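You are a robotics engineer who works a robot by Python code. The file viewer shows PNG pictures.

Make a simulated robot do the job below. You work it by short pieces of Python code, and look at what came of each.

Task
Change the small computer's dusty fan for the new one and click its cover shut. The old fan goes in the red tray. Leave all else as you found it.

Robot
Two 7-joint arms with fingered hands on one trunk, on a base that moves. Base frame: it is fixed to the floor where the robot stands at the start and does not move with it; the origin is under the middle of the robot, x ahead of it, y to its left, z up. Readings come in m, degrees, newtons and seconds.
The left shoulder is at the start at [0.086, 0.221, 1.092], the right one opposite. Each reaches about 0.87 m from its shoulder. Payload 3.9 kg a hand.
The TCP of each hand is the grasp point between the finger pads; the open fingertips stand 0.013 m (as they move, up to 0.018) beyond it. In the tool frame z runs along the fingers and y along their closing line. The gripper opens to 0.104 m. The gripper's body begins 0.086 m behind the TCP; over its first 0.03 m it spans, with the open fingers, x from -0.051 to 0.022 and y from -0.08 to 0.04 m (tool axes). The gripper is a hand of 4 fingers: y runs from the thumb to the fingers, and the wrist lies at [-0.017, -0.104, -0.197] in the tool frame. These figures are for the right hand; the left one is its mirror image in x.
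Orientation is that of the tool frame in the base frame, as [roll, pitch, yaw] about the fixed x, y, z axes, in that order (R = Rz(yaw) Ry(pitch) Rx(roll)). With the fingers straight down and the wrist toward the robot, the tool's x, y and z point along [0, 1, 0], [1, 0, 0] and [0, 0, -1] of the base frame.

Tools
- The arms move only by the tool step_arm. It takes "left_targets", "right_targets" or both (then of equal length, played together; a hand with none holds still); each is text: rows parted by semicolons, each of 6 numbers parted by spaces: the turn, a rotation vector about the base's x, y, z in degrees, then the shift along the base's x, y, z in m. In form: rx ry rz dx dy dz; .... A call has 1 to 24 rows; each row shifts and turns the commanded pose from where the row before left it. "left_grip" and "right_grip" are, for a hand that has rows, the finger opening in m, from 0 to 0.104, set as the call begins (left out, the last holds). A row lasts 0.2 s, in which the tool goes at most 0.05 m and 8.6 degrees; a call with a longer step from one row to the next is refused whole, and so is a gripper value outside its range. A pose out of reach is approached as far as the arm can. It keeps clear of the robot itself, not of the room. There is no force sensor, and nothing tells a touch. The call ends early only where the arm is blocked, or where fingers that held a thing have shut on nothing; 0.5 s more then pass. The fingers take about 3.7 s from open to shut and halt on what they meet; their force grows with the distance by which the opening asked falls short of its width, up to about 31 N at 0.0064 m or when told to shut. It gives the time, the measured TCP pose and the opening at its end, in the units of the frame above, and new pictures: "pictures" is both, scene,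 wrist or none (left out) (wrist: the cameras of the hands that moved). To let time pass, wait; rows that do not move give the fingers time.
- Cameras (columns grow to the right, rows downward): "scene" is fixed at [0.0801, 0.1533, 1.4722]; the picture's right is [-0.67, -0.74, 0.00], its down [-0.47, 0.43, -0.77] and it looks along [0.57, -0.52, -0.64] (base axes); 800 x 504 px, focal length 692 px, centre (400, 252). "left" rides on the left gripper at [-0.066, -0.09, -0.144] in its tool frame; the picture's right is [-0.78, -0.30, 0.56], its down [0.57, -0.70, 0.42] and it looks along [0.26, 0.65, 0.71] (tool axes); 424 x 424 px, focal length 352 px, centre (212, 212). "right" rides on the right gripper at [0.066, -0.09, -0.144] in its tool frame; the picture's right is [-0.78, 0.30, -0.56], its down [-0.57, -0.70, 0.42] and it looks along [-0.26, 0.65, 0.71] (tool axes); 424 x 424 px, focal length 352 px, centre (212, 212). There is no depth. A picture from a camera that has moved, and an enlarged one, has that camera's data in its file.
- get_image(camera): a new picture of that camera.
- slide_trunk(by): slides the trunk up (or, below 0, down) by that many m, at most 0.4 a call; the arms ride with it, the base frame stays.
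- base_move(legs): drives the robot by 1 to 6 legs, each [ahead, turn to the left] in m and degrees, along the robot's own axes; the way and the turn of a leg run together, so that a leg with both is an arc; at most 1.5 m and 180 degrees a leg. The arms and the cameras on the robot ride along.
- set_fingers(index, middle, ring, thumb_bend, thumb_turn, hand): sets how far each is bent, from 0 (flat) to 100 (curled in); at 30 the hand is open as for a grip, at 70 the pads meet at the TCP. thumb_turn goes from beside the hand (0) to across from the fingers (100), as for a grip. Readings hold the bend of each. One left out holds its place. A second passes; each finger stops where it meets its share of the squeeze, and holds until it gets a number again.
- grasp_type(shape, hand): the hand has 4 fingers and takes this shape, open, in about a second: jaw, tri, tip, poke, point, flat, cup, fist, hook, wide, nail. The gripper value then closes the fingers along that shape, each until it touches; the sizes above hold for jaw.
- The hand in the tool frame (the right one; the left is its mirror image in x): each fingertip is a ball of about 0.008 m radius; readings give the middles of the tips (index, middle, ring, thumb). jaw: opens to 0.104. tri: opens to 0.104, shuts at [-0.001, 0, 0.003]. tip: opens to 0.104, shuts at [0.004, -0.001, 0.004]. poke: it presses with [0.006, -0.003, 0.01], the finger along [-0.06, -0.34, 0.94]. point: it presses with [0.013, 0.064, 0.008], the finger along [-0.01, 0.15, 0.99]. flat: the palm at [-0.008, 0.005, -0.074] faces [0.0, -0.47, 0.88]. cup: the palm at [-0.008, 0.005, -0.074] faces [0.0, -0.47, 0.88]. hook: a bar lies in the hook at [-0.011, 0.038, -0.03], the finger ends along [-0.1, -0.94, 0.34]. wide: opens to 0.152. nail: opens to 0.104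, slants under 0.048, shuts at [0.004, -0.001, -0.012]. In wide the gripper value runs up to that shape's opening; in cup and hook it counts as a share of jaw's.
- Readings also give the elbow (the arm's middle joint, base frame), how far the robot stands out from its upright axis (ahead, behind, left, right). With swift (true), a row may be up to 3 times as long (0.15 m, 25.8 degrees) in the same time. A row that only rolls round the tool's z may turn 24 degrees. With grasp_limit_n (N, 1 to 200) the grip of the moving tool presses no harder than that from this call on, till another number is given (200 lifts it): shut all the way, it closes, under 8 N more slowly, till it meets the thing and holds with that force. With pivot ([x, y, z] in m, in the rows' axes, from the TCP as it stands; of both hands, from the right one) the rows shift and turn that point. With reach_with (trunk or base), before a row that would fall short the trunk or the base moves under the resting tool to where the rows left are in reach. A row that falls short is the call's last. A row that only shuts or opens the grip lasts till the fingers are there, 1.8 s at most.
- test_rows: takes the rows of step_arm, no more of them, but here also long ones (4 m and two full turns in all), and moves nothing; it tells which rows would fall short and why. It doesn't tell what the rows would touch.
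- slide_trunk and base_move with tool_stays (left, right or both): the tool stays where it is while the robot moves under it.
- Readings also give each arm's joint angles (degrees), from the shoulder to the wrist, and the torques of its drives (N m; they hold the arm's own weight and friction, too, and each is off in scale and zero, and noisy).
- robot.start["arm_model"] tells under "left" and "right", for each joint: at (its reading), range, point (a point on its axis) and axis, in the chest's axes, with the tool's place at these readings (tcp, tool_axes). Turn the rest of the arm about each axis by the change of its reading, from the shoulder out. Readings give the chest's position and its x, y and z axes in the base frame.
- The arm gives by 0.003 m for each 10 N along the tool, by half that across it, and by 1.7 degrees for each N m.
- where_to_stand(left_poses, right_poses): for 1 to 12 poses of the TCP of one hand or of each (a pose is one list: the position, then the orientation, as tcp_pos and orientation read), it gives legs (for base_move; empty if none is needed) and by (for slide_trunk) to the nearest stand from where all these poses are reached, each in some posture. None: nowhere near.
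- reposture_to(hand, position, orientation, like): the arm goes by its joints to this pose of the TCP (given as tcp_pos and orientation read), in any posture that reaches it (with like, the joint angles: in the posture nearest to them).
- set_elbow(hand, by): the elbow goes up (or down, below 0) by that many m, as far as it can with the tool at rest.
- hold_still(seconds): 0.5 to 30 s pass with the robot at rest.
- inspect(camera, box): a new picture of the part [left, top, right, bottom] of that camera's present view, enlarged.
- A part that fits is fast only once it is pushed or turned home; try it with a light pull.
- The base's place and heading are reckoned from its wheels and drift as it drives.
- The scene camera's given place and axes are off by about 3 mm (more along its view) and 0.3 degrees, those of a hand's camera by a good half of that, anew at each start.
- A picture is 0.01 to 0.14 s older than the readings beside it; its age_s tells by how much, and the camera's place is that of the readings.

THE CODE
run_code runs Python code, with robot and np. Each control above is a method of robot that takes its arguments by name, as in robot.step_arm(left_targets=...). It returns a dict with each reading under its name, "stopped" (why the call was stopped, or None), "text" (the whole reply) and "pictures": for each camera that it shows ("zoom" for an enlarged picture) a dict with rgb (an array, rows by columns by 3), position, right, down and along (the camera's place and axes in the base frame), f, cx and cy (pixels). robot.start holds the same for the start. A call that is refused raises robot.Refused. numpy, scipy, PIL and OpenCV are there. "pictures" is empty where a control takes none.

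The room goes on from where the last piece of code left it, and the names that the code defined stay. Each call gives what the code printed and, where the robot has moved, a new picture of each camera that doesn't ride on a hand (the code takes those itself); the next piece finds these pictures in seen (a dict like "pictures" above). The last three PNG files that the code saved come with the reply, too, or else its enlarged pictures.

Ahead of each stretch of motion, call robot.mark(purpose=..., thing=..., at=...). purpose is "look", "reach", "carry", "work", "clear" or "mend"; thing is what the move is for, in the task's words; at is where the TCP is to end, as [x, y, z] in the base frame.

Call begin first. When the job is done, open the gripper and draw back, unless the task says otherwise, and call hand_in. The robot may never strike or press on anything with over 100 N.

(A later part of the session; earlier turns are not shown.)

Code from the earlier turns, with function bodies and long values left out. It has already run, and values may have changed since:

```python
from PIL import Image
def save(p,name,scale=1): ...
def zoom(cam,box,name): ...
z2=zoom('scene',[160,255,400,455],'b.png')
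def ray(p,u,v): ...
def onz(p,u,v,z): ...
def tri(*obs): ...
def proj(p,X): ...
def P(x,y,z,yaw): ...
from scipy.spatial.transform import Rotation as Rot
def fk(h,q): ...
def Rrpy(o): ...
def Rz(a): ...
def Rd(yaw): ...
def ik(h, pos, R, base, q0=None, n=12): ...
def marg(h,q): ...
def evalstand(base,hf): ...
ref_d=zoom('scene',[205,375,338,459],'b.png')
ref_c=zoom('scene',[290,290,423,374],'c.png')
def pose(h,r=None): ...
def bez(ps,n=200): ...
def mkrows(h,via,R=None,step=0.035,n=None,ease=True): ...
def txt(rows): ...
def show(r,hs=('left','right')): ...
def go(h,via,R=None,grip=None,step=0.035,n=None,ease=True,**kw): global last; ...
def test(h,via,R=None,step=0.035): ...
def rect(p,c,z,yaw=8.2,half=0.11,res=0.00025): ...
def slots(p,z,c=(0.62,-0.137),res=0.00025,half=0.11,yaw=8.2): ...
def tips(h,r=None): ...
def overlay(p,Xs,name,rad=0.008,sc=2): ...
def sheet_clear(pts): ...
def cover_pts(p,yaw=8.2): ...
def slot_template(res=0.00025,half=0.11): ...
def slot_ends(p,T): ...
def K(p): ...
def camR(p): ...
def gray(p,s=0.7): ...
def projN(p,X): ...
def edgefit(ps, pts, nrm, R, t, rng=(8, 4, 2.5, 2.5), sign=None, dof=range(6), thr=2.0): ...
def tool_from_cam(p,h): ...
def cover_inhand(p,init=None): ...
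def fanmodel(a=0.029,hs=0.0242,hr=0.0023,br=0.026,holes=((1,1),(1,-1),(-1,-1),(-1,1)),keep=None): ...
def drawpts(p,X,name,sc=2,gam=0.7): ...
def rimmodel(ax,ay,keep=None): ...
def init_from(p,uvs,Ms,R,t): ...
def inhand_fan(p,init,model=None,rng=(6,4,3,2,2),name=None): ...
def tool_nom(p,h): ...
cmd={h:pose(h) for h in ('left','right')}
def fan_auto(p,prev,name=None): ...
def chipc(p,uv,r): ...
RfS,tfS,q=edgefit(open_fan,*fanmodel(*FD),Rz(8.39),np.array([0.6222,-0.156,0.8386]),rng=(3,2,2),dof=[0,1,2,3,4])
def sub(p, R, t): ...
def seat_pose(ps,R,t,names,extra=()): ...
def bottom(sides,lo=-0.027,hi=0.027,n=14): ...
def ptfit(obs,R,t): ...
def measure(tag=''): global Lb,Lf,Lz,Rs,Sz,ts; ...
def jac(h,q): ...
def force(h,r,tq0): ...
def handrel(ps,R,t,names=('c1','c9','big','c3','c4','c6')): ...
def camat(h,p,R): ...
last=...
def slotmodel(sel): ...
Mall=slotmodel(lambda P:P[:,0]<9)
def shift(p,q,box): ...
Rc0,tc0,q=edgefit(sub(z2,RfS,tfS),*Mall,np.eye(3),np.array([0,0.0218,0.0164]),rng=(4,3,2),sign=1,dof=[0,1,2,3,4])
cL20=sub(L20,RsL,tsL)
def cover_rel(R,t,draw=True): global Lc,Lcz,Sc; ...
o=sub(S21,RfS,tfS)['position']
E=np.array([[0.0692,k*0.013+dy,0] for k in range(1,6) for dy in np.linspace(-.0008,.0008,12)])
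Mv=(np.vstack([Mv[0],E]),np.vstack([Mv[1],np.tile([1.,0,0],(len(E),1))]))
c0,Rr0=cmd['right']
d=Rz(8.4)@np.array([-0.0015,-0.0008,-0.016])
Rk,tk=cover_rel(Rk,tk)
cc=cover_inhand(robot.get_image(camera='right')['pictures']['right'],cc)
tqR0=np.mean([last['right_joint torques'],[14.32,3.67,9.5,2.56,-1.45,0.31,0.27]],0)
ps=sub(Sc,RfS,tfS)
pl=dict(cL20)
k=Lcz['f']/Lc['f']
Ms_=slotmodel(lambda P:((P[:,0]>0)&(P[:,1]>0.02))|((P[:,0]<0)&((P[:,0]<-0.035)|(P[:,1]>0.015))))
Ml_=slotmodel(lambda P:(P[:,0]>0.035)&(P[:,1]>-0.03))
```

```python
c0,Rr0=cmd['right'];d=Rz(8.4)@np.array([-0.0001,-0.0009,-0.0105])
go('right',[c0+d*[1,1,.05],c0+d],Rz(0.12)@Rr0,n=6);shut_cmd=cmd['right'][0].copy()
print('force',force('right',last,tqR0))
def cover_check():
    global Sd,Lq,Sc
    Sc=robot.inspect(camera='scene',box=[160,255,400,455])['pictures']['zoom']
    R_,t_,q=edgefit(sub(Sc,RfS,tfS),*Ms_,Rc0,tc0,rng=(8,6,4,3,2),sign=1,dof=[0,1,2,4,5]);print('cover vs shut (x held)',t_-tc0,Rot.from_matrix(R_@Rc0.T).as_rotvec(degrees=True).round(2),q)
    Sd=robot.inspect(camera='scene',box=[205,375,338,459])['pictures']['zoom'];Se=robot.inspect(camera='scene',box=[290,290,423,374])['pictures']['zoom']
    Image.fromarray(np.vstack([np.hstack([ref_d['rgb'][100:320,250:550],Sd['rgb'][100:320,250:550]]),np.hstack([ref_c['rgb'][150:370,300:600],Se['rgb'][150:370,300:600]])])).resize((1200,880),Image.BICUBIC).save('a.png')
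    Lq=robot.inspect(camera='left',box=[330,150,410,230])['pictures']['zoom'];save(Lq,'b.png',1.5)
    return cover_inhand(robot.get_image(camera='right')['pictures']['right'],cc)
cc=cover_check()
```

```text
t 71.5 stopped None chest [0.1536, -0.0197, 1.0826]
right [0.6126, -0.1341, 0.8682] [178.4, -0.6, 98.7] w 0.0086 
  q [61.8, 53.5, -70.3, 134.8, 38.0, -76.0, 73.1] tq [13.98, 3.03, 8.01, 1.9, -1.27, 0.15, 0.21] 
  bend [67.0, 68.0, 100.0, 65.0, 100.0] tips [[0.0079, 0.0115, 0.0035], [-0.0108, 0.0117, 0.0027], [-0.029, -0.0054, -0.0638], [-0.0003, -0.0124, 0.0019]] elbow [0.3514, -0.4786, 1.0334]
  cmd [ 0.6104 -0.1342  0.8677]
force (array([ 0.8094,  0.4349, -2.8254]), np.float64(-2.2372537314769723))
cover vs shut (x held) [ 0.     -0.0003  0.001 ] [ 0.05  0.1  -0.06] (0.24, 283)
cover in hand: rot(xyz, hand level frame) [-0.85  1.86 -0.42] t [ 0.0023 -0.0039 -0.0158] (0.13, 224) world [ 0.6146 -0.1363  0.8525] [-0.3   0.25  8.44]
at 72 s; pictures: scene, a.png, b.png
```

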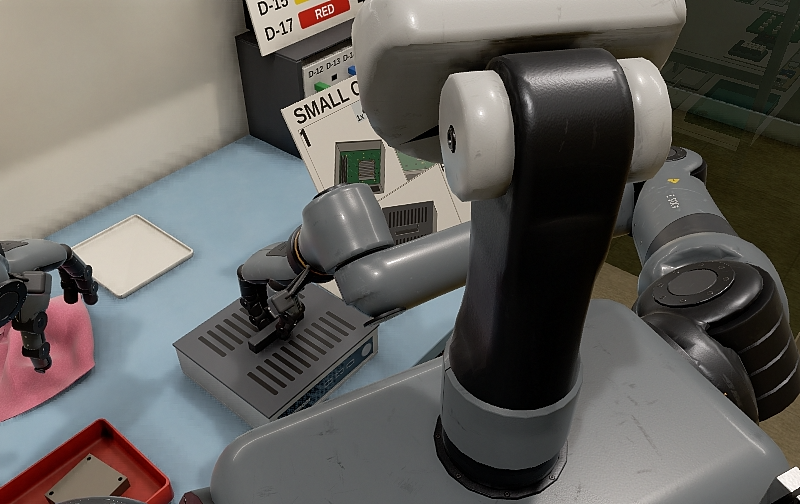

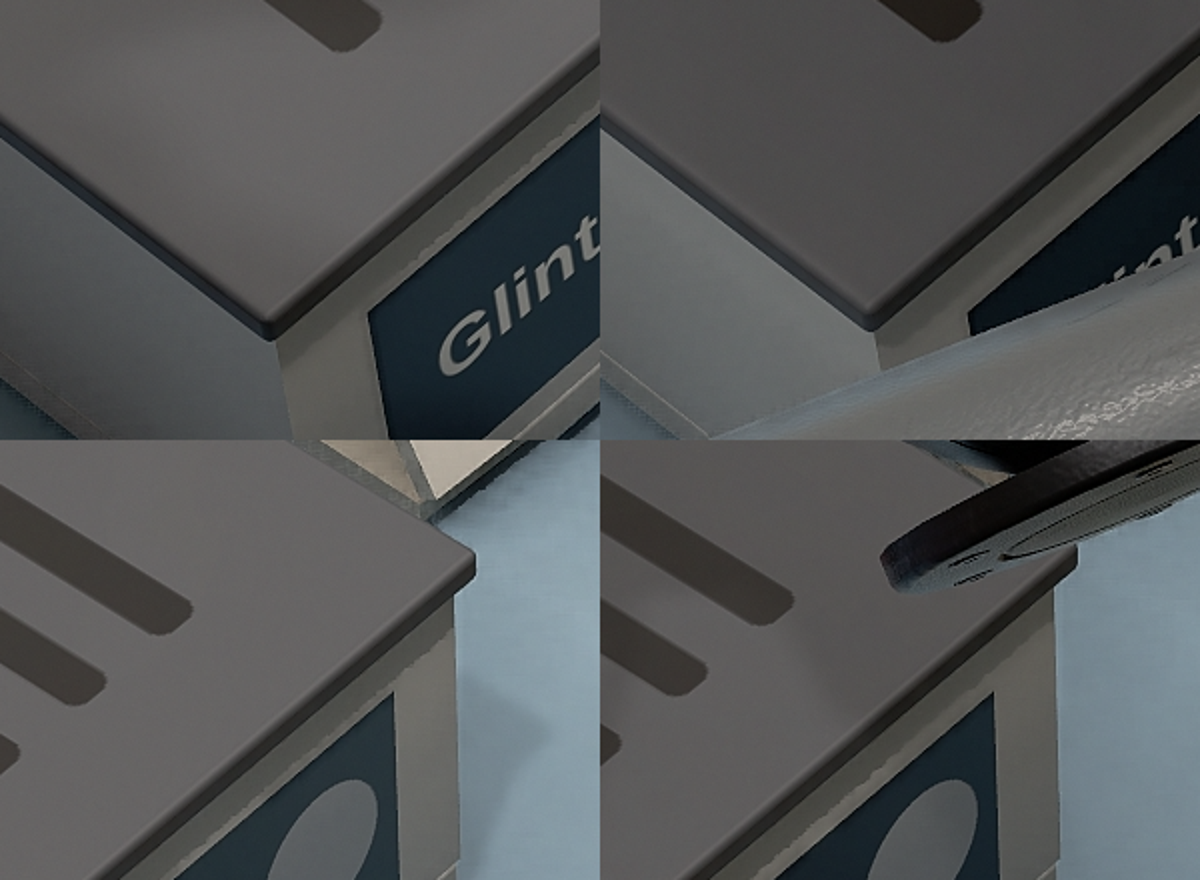

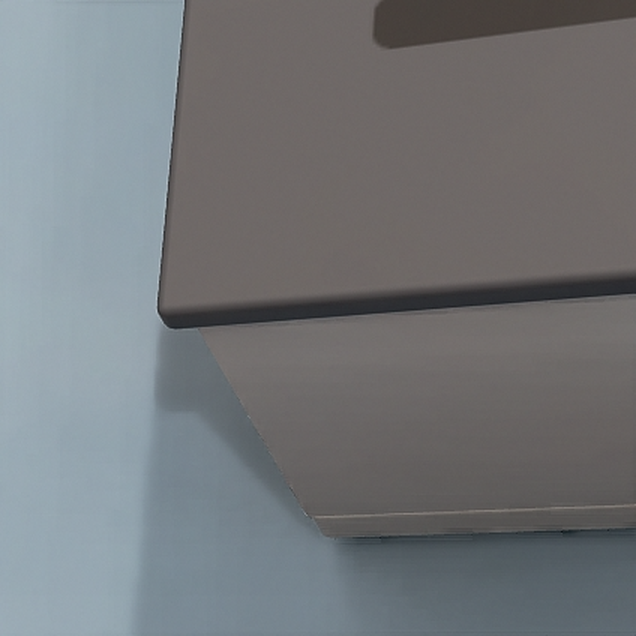

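```python
Lq_rest=Lq
robot.mark(purpose='work',thing="the computer's cover",at=[0.612,-0.134,0.866])
go('right',[shut_cmd+[0,0,-0.0105]],n=6);print('force',force('right',last,tqR0))
cc=cover_check()
```

```text
t 73.0 stopped None chest [0.1521, -0.0202, 1.0837]
right [0.6109, -0.1322, 0.8662] [178.2, -0.6, 98.7] w 0.0087 
  q [61.6, 53.0, -70.5, 134.3, 37.4, -75.9, 73.1] tq [7.91, 1.25, 1.55, 0.56, 0.87, 0.28, 0.14] 
  bend [68.0, 68.0, 100.0, 65.0, 100.0] tips [[0.0077, 0.0112, 0.0045], [-0.0108, 0.0117, 0.0027], [-0.029, -0.0054, -0.0638], [-0.0003, -0.0124, 0.0019]] elbow [0.3526, -0.4837, 1.0316]
  cmd [ 0.6104 -0.1342  0.8572]
force (array([  2.1134,   5.2593, -19.7857]), np.float64(-16.679562948892436))
cover vs shut (x held) [ 0.     -0.0001 -0.0002] [ 0.06  0.1  -0.08] (0.24, 283)
cover in hand: rot(xyz, hand level frame) [-0.78  2.17 -0.37] t [ 0.0021 -0.0043 -0.0155] (0.13, 223) world [ 0.6152 -0.1354  0.8529] [-0.3   0.27  8.45]
at 73 s; pictures: scene, a.png, b.png
```

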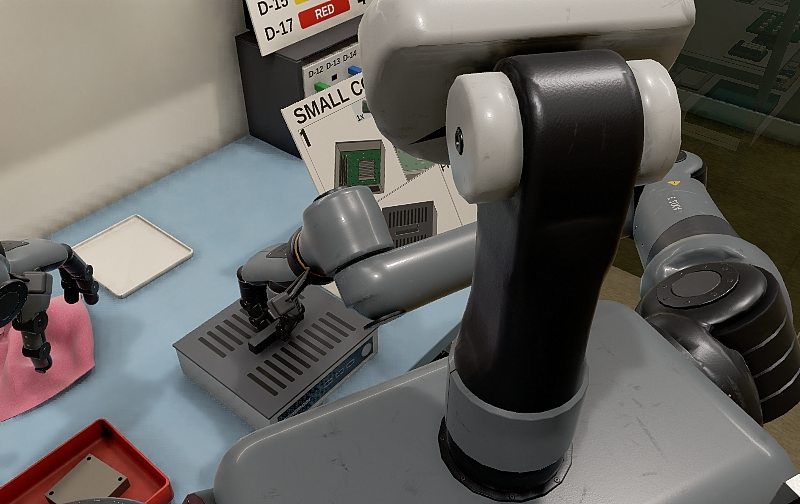

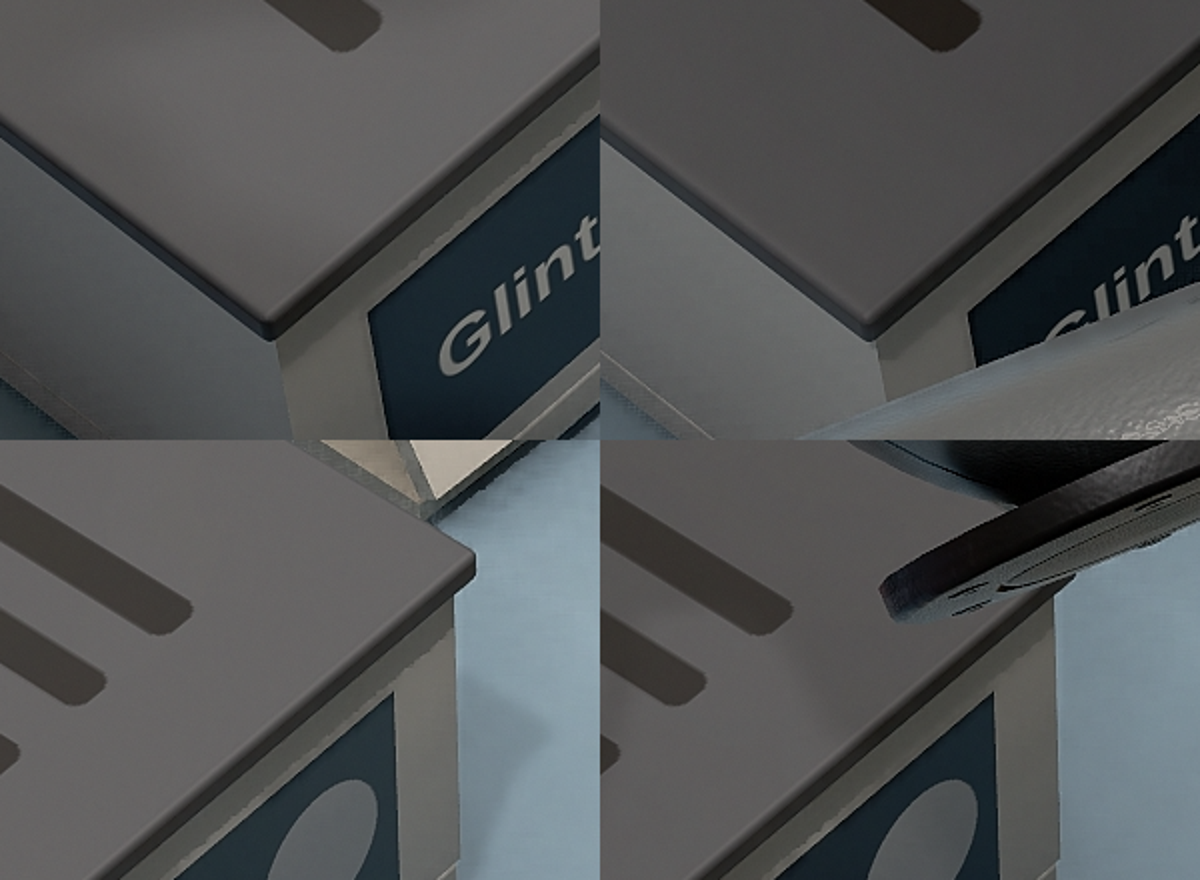

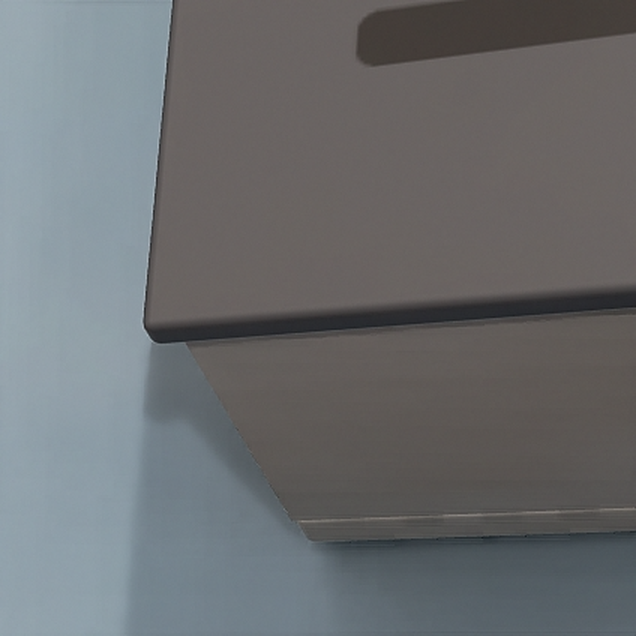

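```python
go('right',[shut_cmd+[0,0,0.002]],n=5);print('force',force('right',last,tqR0))
cc=cover_check()
```

```text
t 74.2 stopped None chest [0.1557, -0.0201, 1.0845]
right [0.611, -0.1325, 0.8665] [178.5, -0.8, 99.1] w 0.0092 
  q [61.5, 53.6, -70.0, 134.7, 38.2, -75.8, 72.7] tq [15.67, 3.8, 10.63, 1.87, -1.96, 0.12, 0.12] 
  bend [68.0, 68.0, 100.0, 64.0, 100.0] tips [[0.0077, 0.0112, 0.0045], [-0.0108, 0.0117, 0.0027], [-0.029, -0.0054, -0.0638], [-0.0003, -0.0126, 0.0021]] elbow [0.3518, -0.4833, 1.0298]
  cmd [ 0.6104 -0.1342  0.8697]
force (array([ 1.1422, -1.0374,  2.3579]), np.float64(2.5560828621994487))
cover vs shut (x held) [ 0.     -0.0001 -0.0001] [ 0.06  0.1  -0.07] (0.24, 283)
cover in hand: rot(xyz, hand level frame) [-0.97  1.77 -0.7 ] t [ 0.0021 -0.0041 -0.0157] (0.14, 224) world [ 0.6147 -0.1362  0.852 ] [-0.2   0.28  8.39]
at 74 s; pictures: scene, a.png, b.png
```

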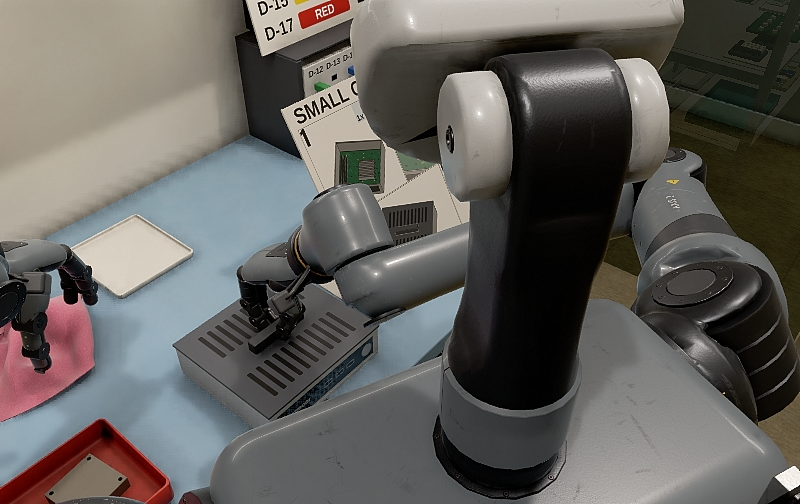

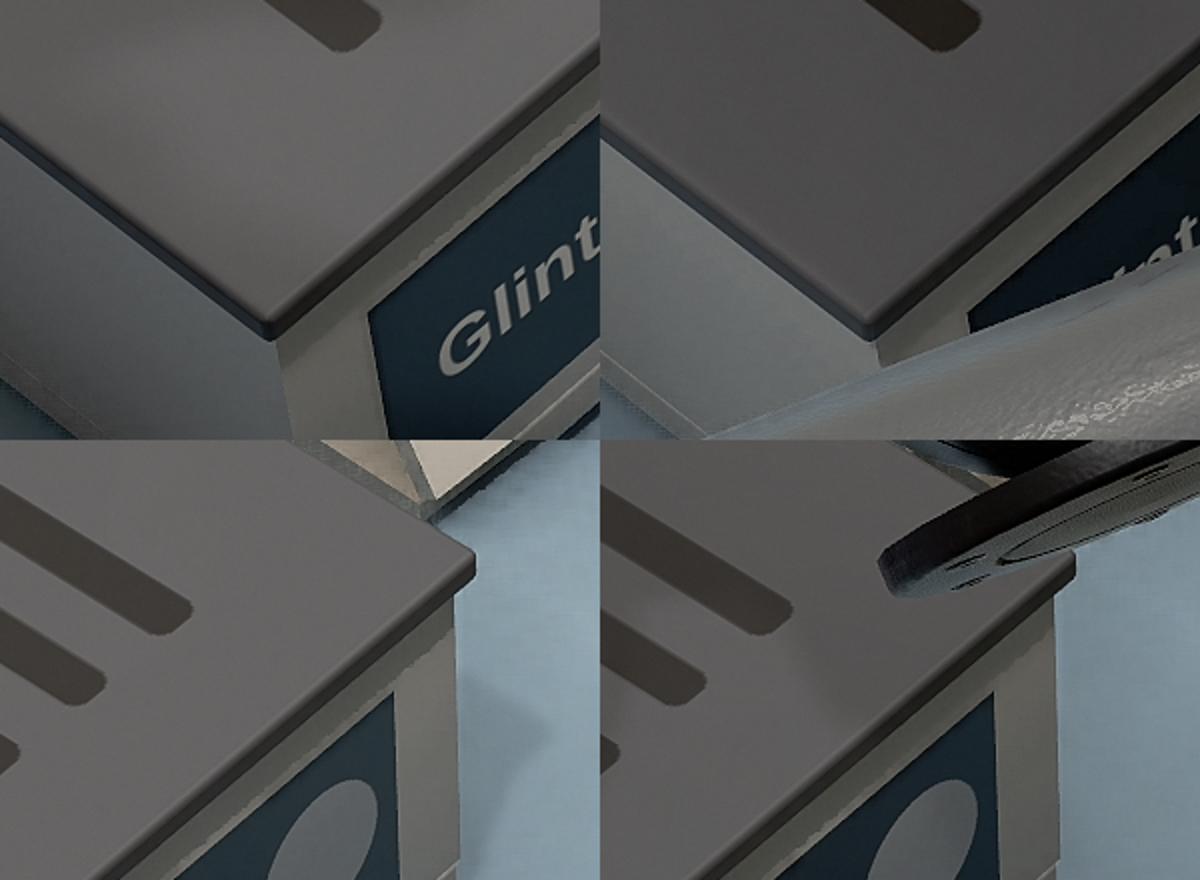

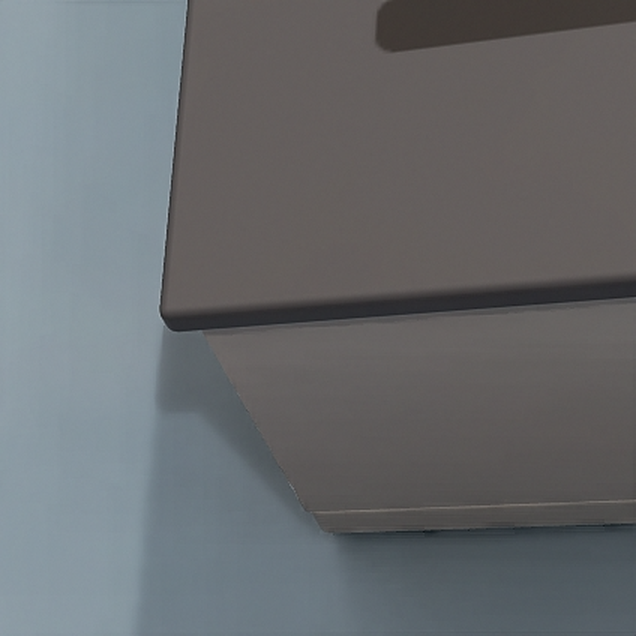

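```python
endp=[0.595,-0.135,1.0]
robot.mark(purpose='clear',thing="the computer's cover",at=endp)
go('right',[cmd['right'][0]],grip=0.045,n=1)
if last['right_gripper_width']>0.035:
    via=[cmd['right'][0]+[0,0,0.08],endp]
    rows,_=mkrows('right',via,Rd(8));t=robot.test_rows(right_targets=txt(rows))['text'];print(t)
    if 'every row' in t: go('right',via,Rd(8),grip=0.104,n=8)
Sc=robot.inspect(camera='scene',box=[160,255,400,455])['pictures']['zoom']
R_,t_,q=edgefit(sub(Sc,RfS,tfS),*Mall,Rc0,tc0,rng=(4,3,2),sign=1,dof=[0,1,2,4,5]);print('cover vs first shut pose',t_-tc0,Rot.from_matrix(R_@Rc0.T).as_rotvec(degrees=True).round(2),q)
Image.fromarray(np.hstack([z2['rgb'],Sc['rgb']])).save('a.png')
save(robot.get_image(camera='right')['pictures']['right'],'r.png',2)
p=zoom('scene',[0,410,180,504],'b.png')
```

```text
t 76.0 stopped None chest [0.1553, -0.0204, 1.0846]
right [0.6121, -0.1333, 0.869] [178.4, -0.8, 99.0] w 0.045 
  q [61.6, 53.6, -69.8, 134.7, 38.4, -75.7, 72.5] tq [13.65, 2.77, 8.66, 2.5, -1.3, 0.29, 0.22] 
  bend [53.0, 53.0, 95.0, 53.0, 100.0] tips [[0.0097, 0.0301, 0.0043], [-0.0111, 0.0303, 0.0038], [-0.0304, -0.0072, -0.0542], [0.0002, -0.032, 0.0033]] elbow [0.3511, -0.4812, 1.0347]
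  cmd [ 0.6104 -0.1342  0.8697]
every row is in reach
right fingertips at the last pose, as now bent (base frame): [[0.624, -0.119, 0.995], [0.627, -0.14, 0.995], [0.594, -0.164, 1.053], [0.564, -0.138, 0.996]]
t 78.0 stopped None chest [0.1542, -0.0201, 1.0823]
right [0.5959, -0.1331, 0.9998] [-179.8, -0.1, 98.0] w 0.0943 
  q [75.0, 55.7, -54.1, 136.9, 64.4, -87.8, 71.2] tq [14.42, 2.9, 8.37, -0.86, -1.25, 0.21, 0.17] 
  bend [31.0, 30.0, 95.0, 36.0, 98.0] tips [[0.0119, 0.0596, 0.0019], [-0.0109, 0.0591, 0.0032], [-0.0304, -0.0072, -0.0542], [-0.0003, -0.0602, 0.0007]] elbow [0.3671, -0.4772, 1.1008]
  cmd [ 0.595 -0.135  1.   ]
cover vs first shut pose [ 0. -0. -0.] [-0.    0.   -0.02] (0.13, 484)
at 79 s; pictures: scene, a.png, r.png, b.png
```

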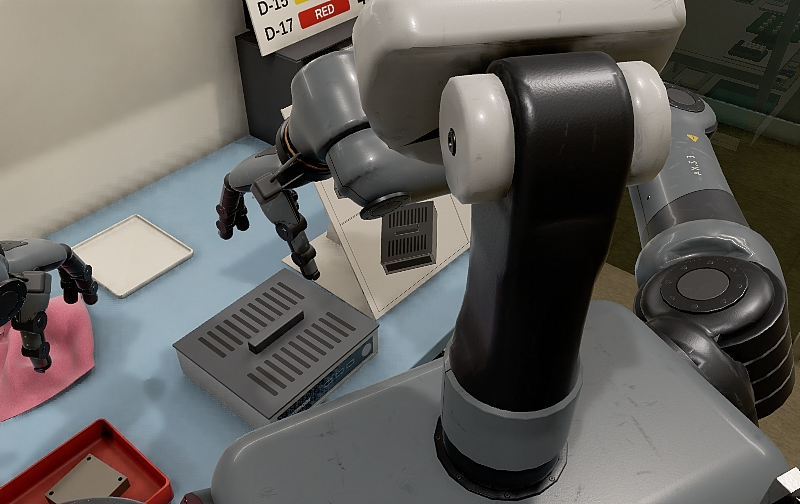

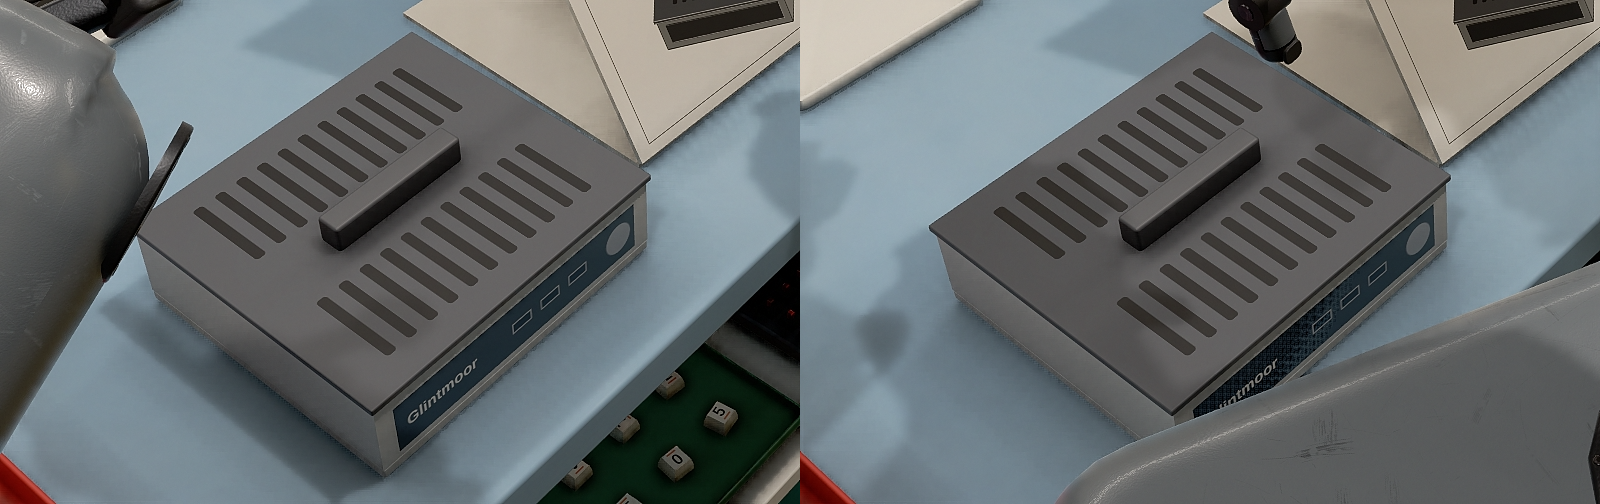

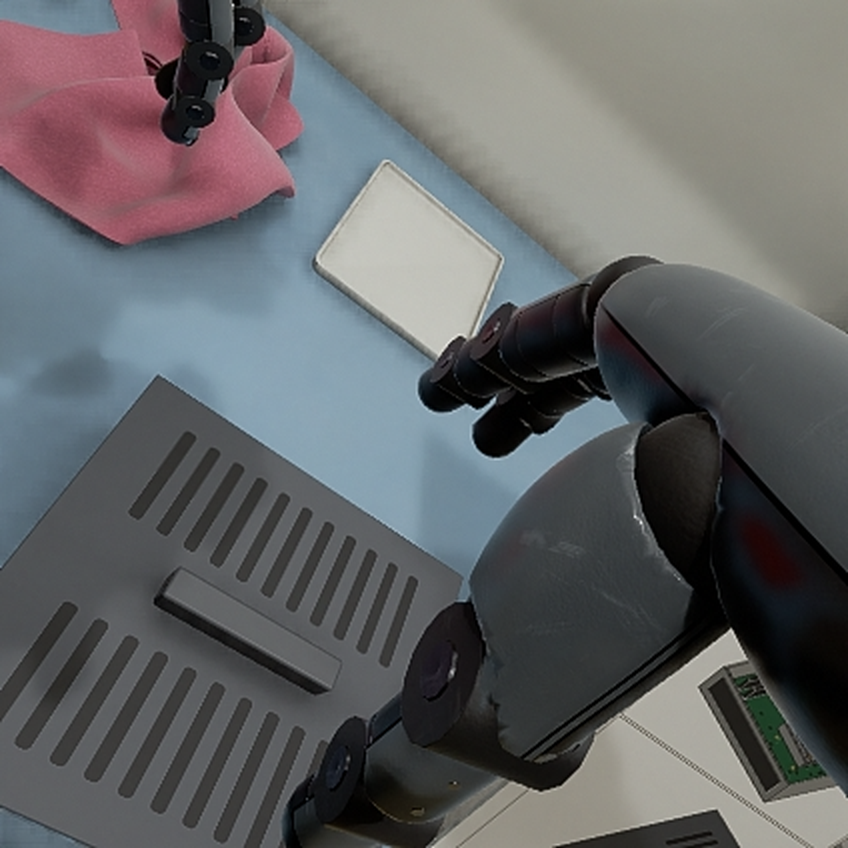

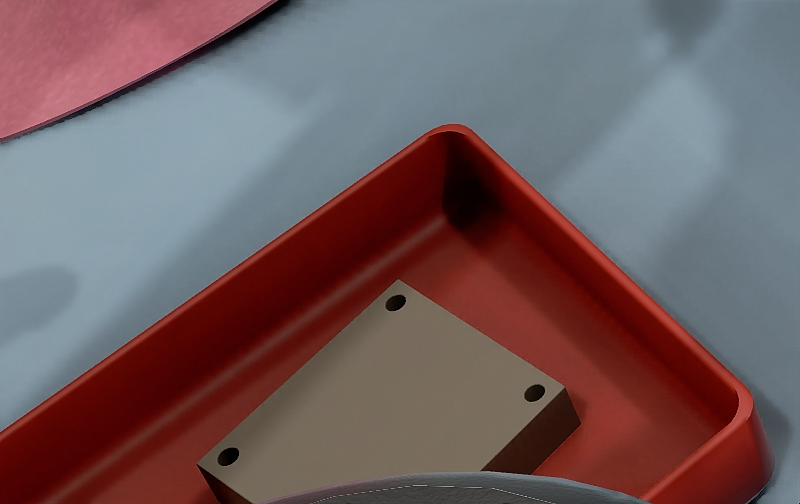

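Request:
hand_in()

```text
Handed in.
```

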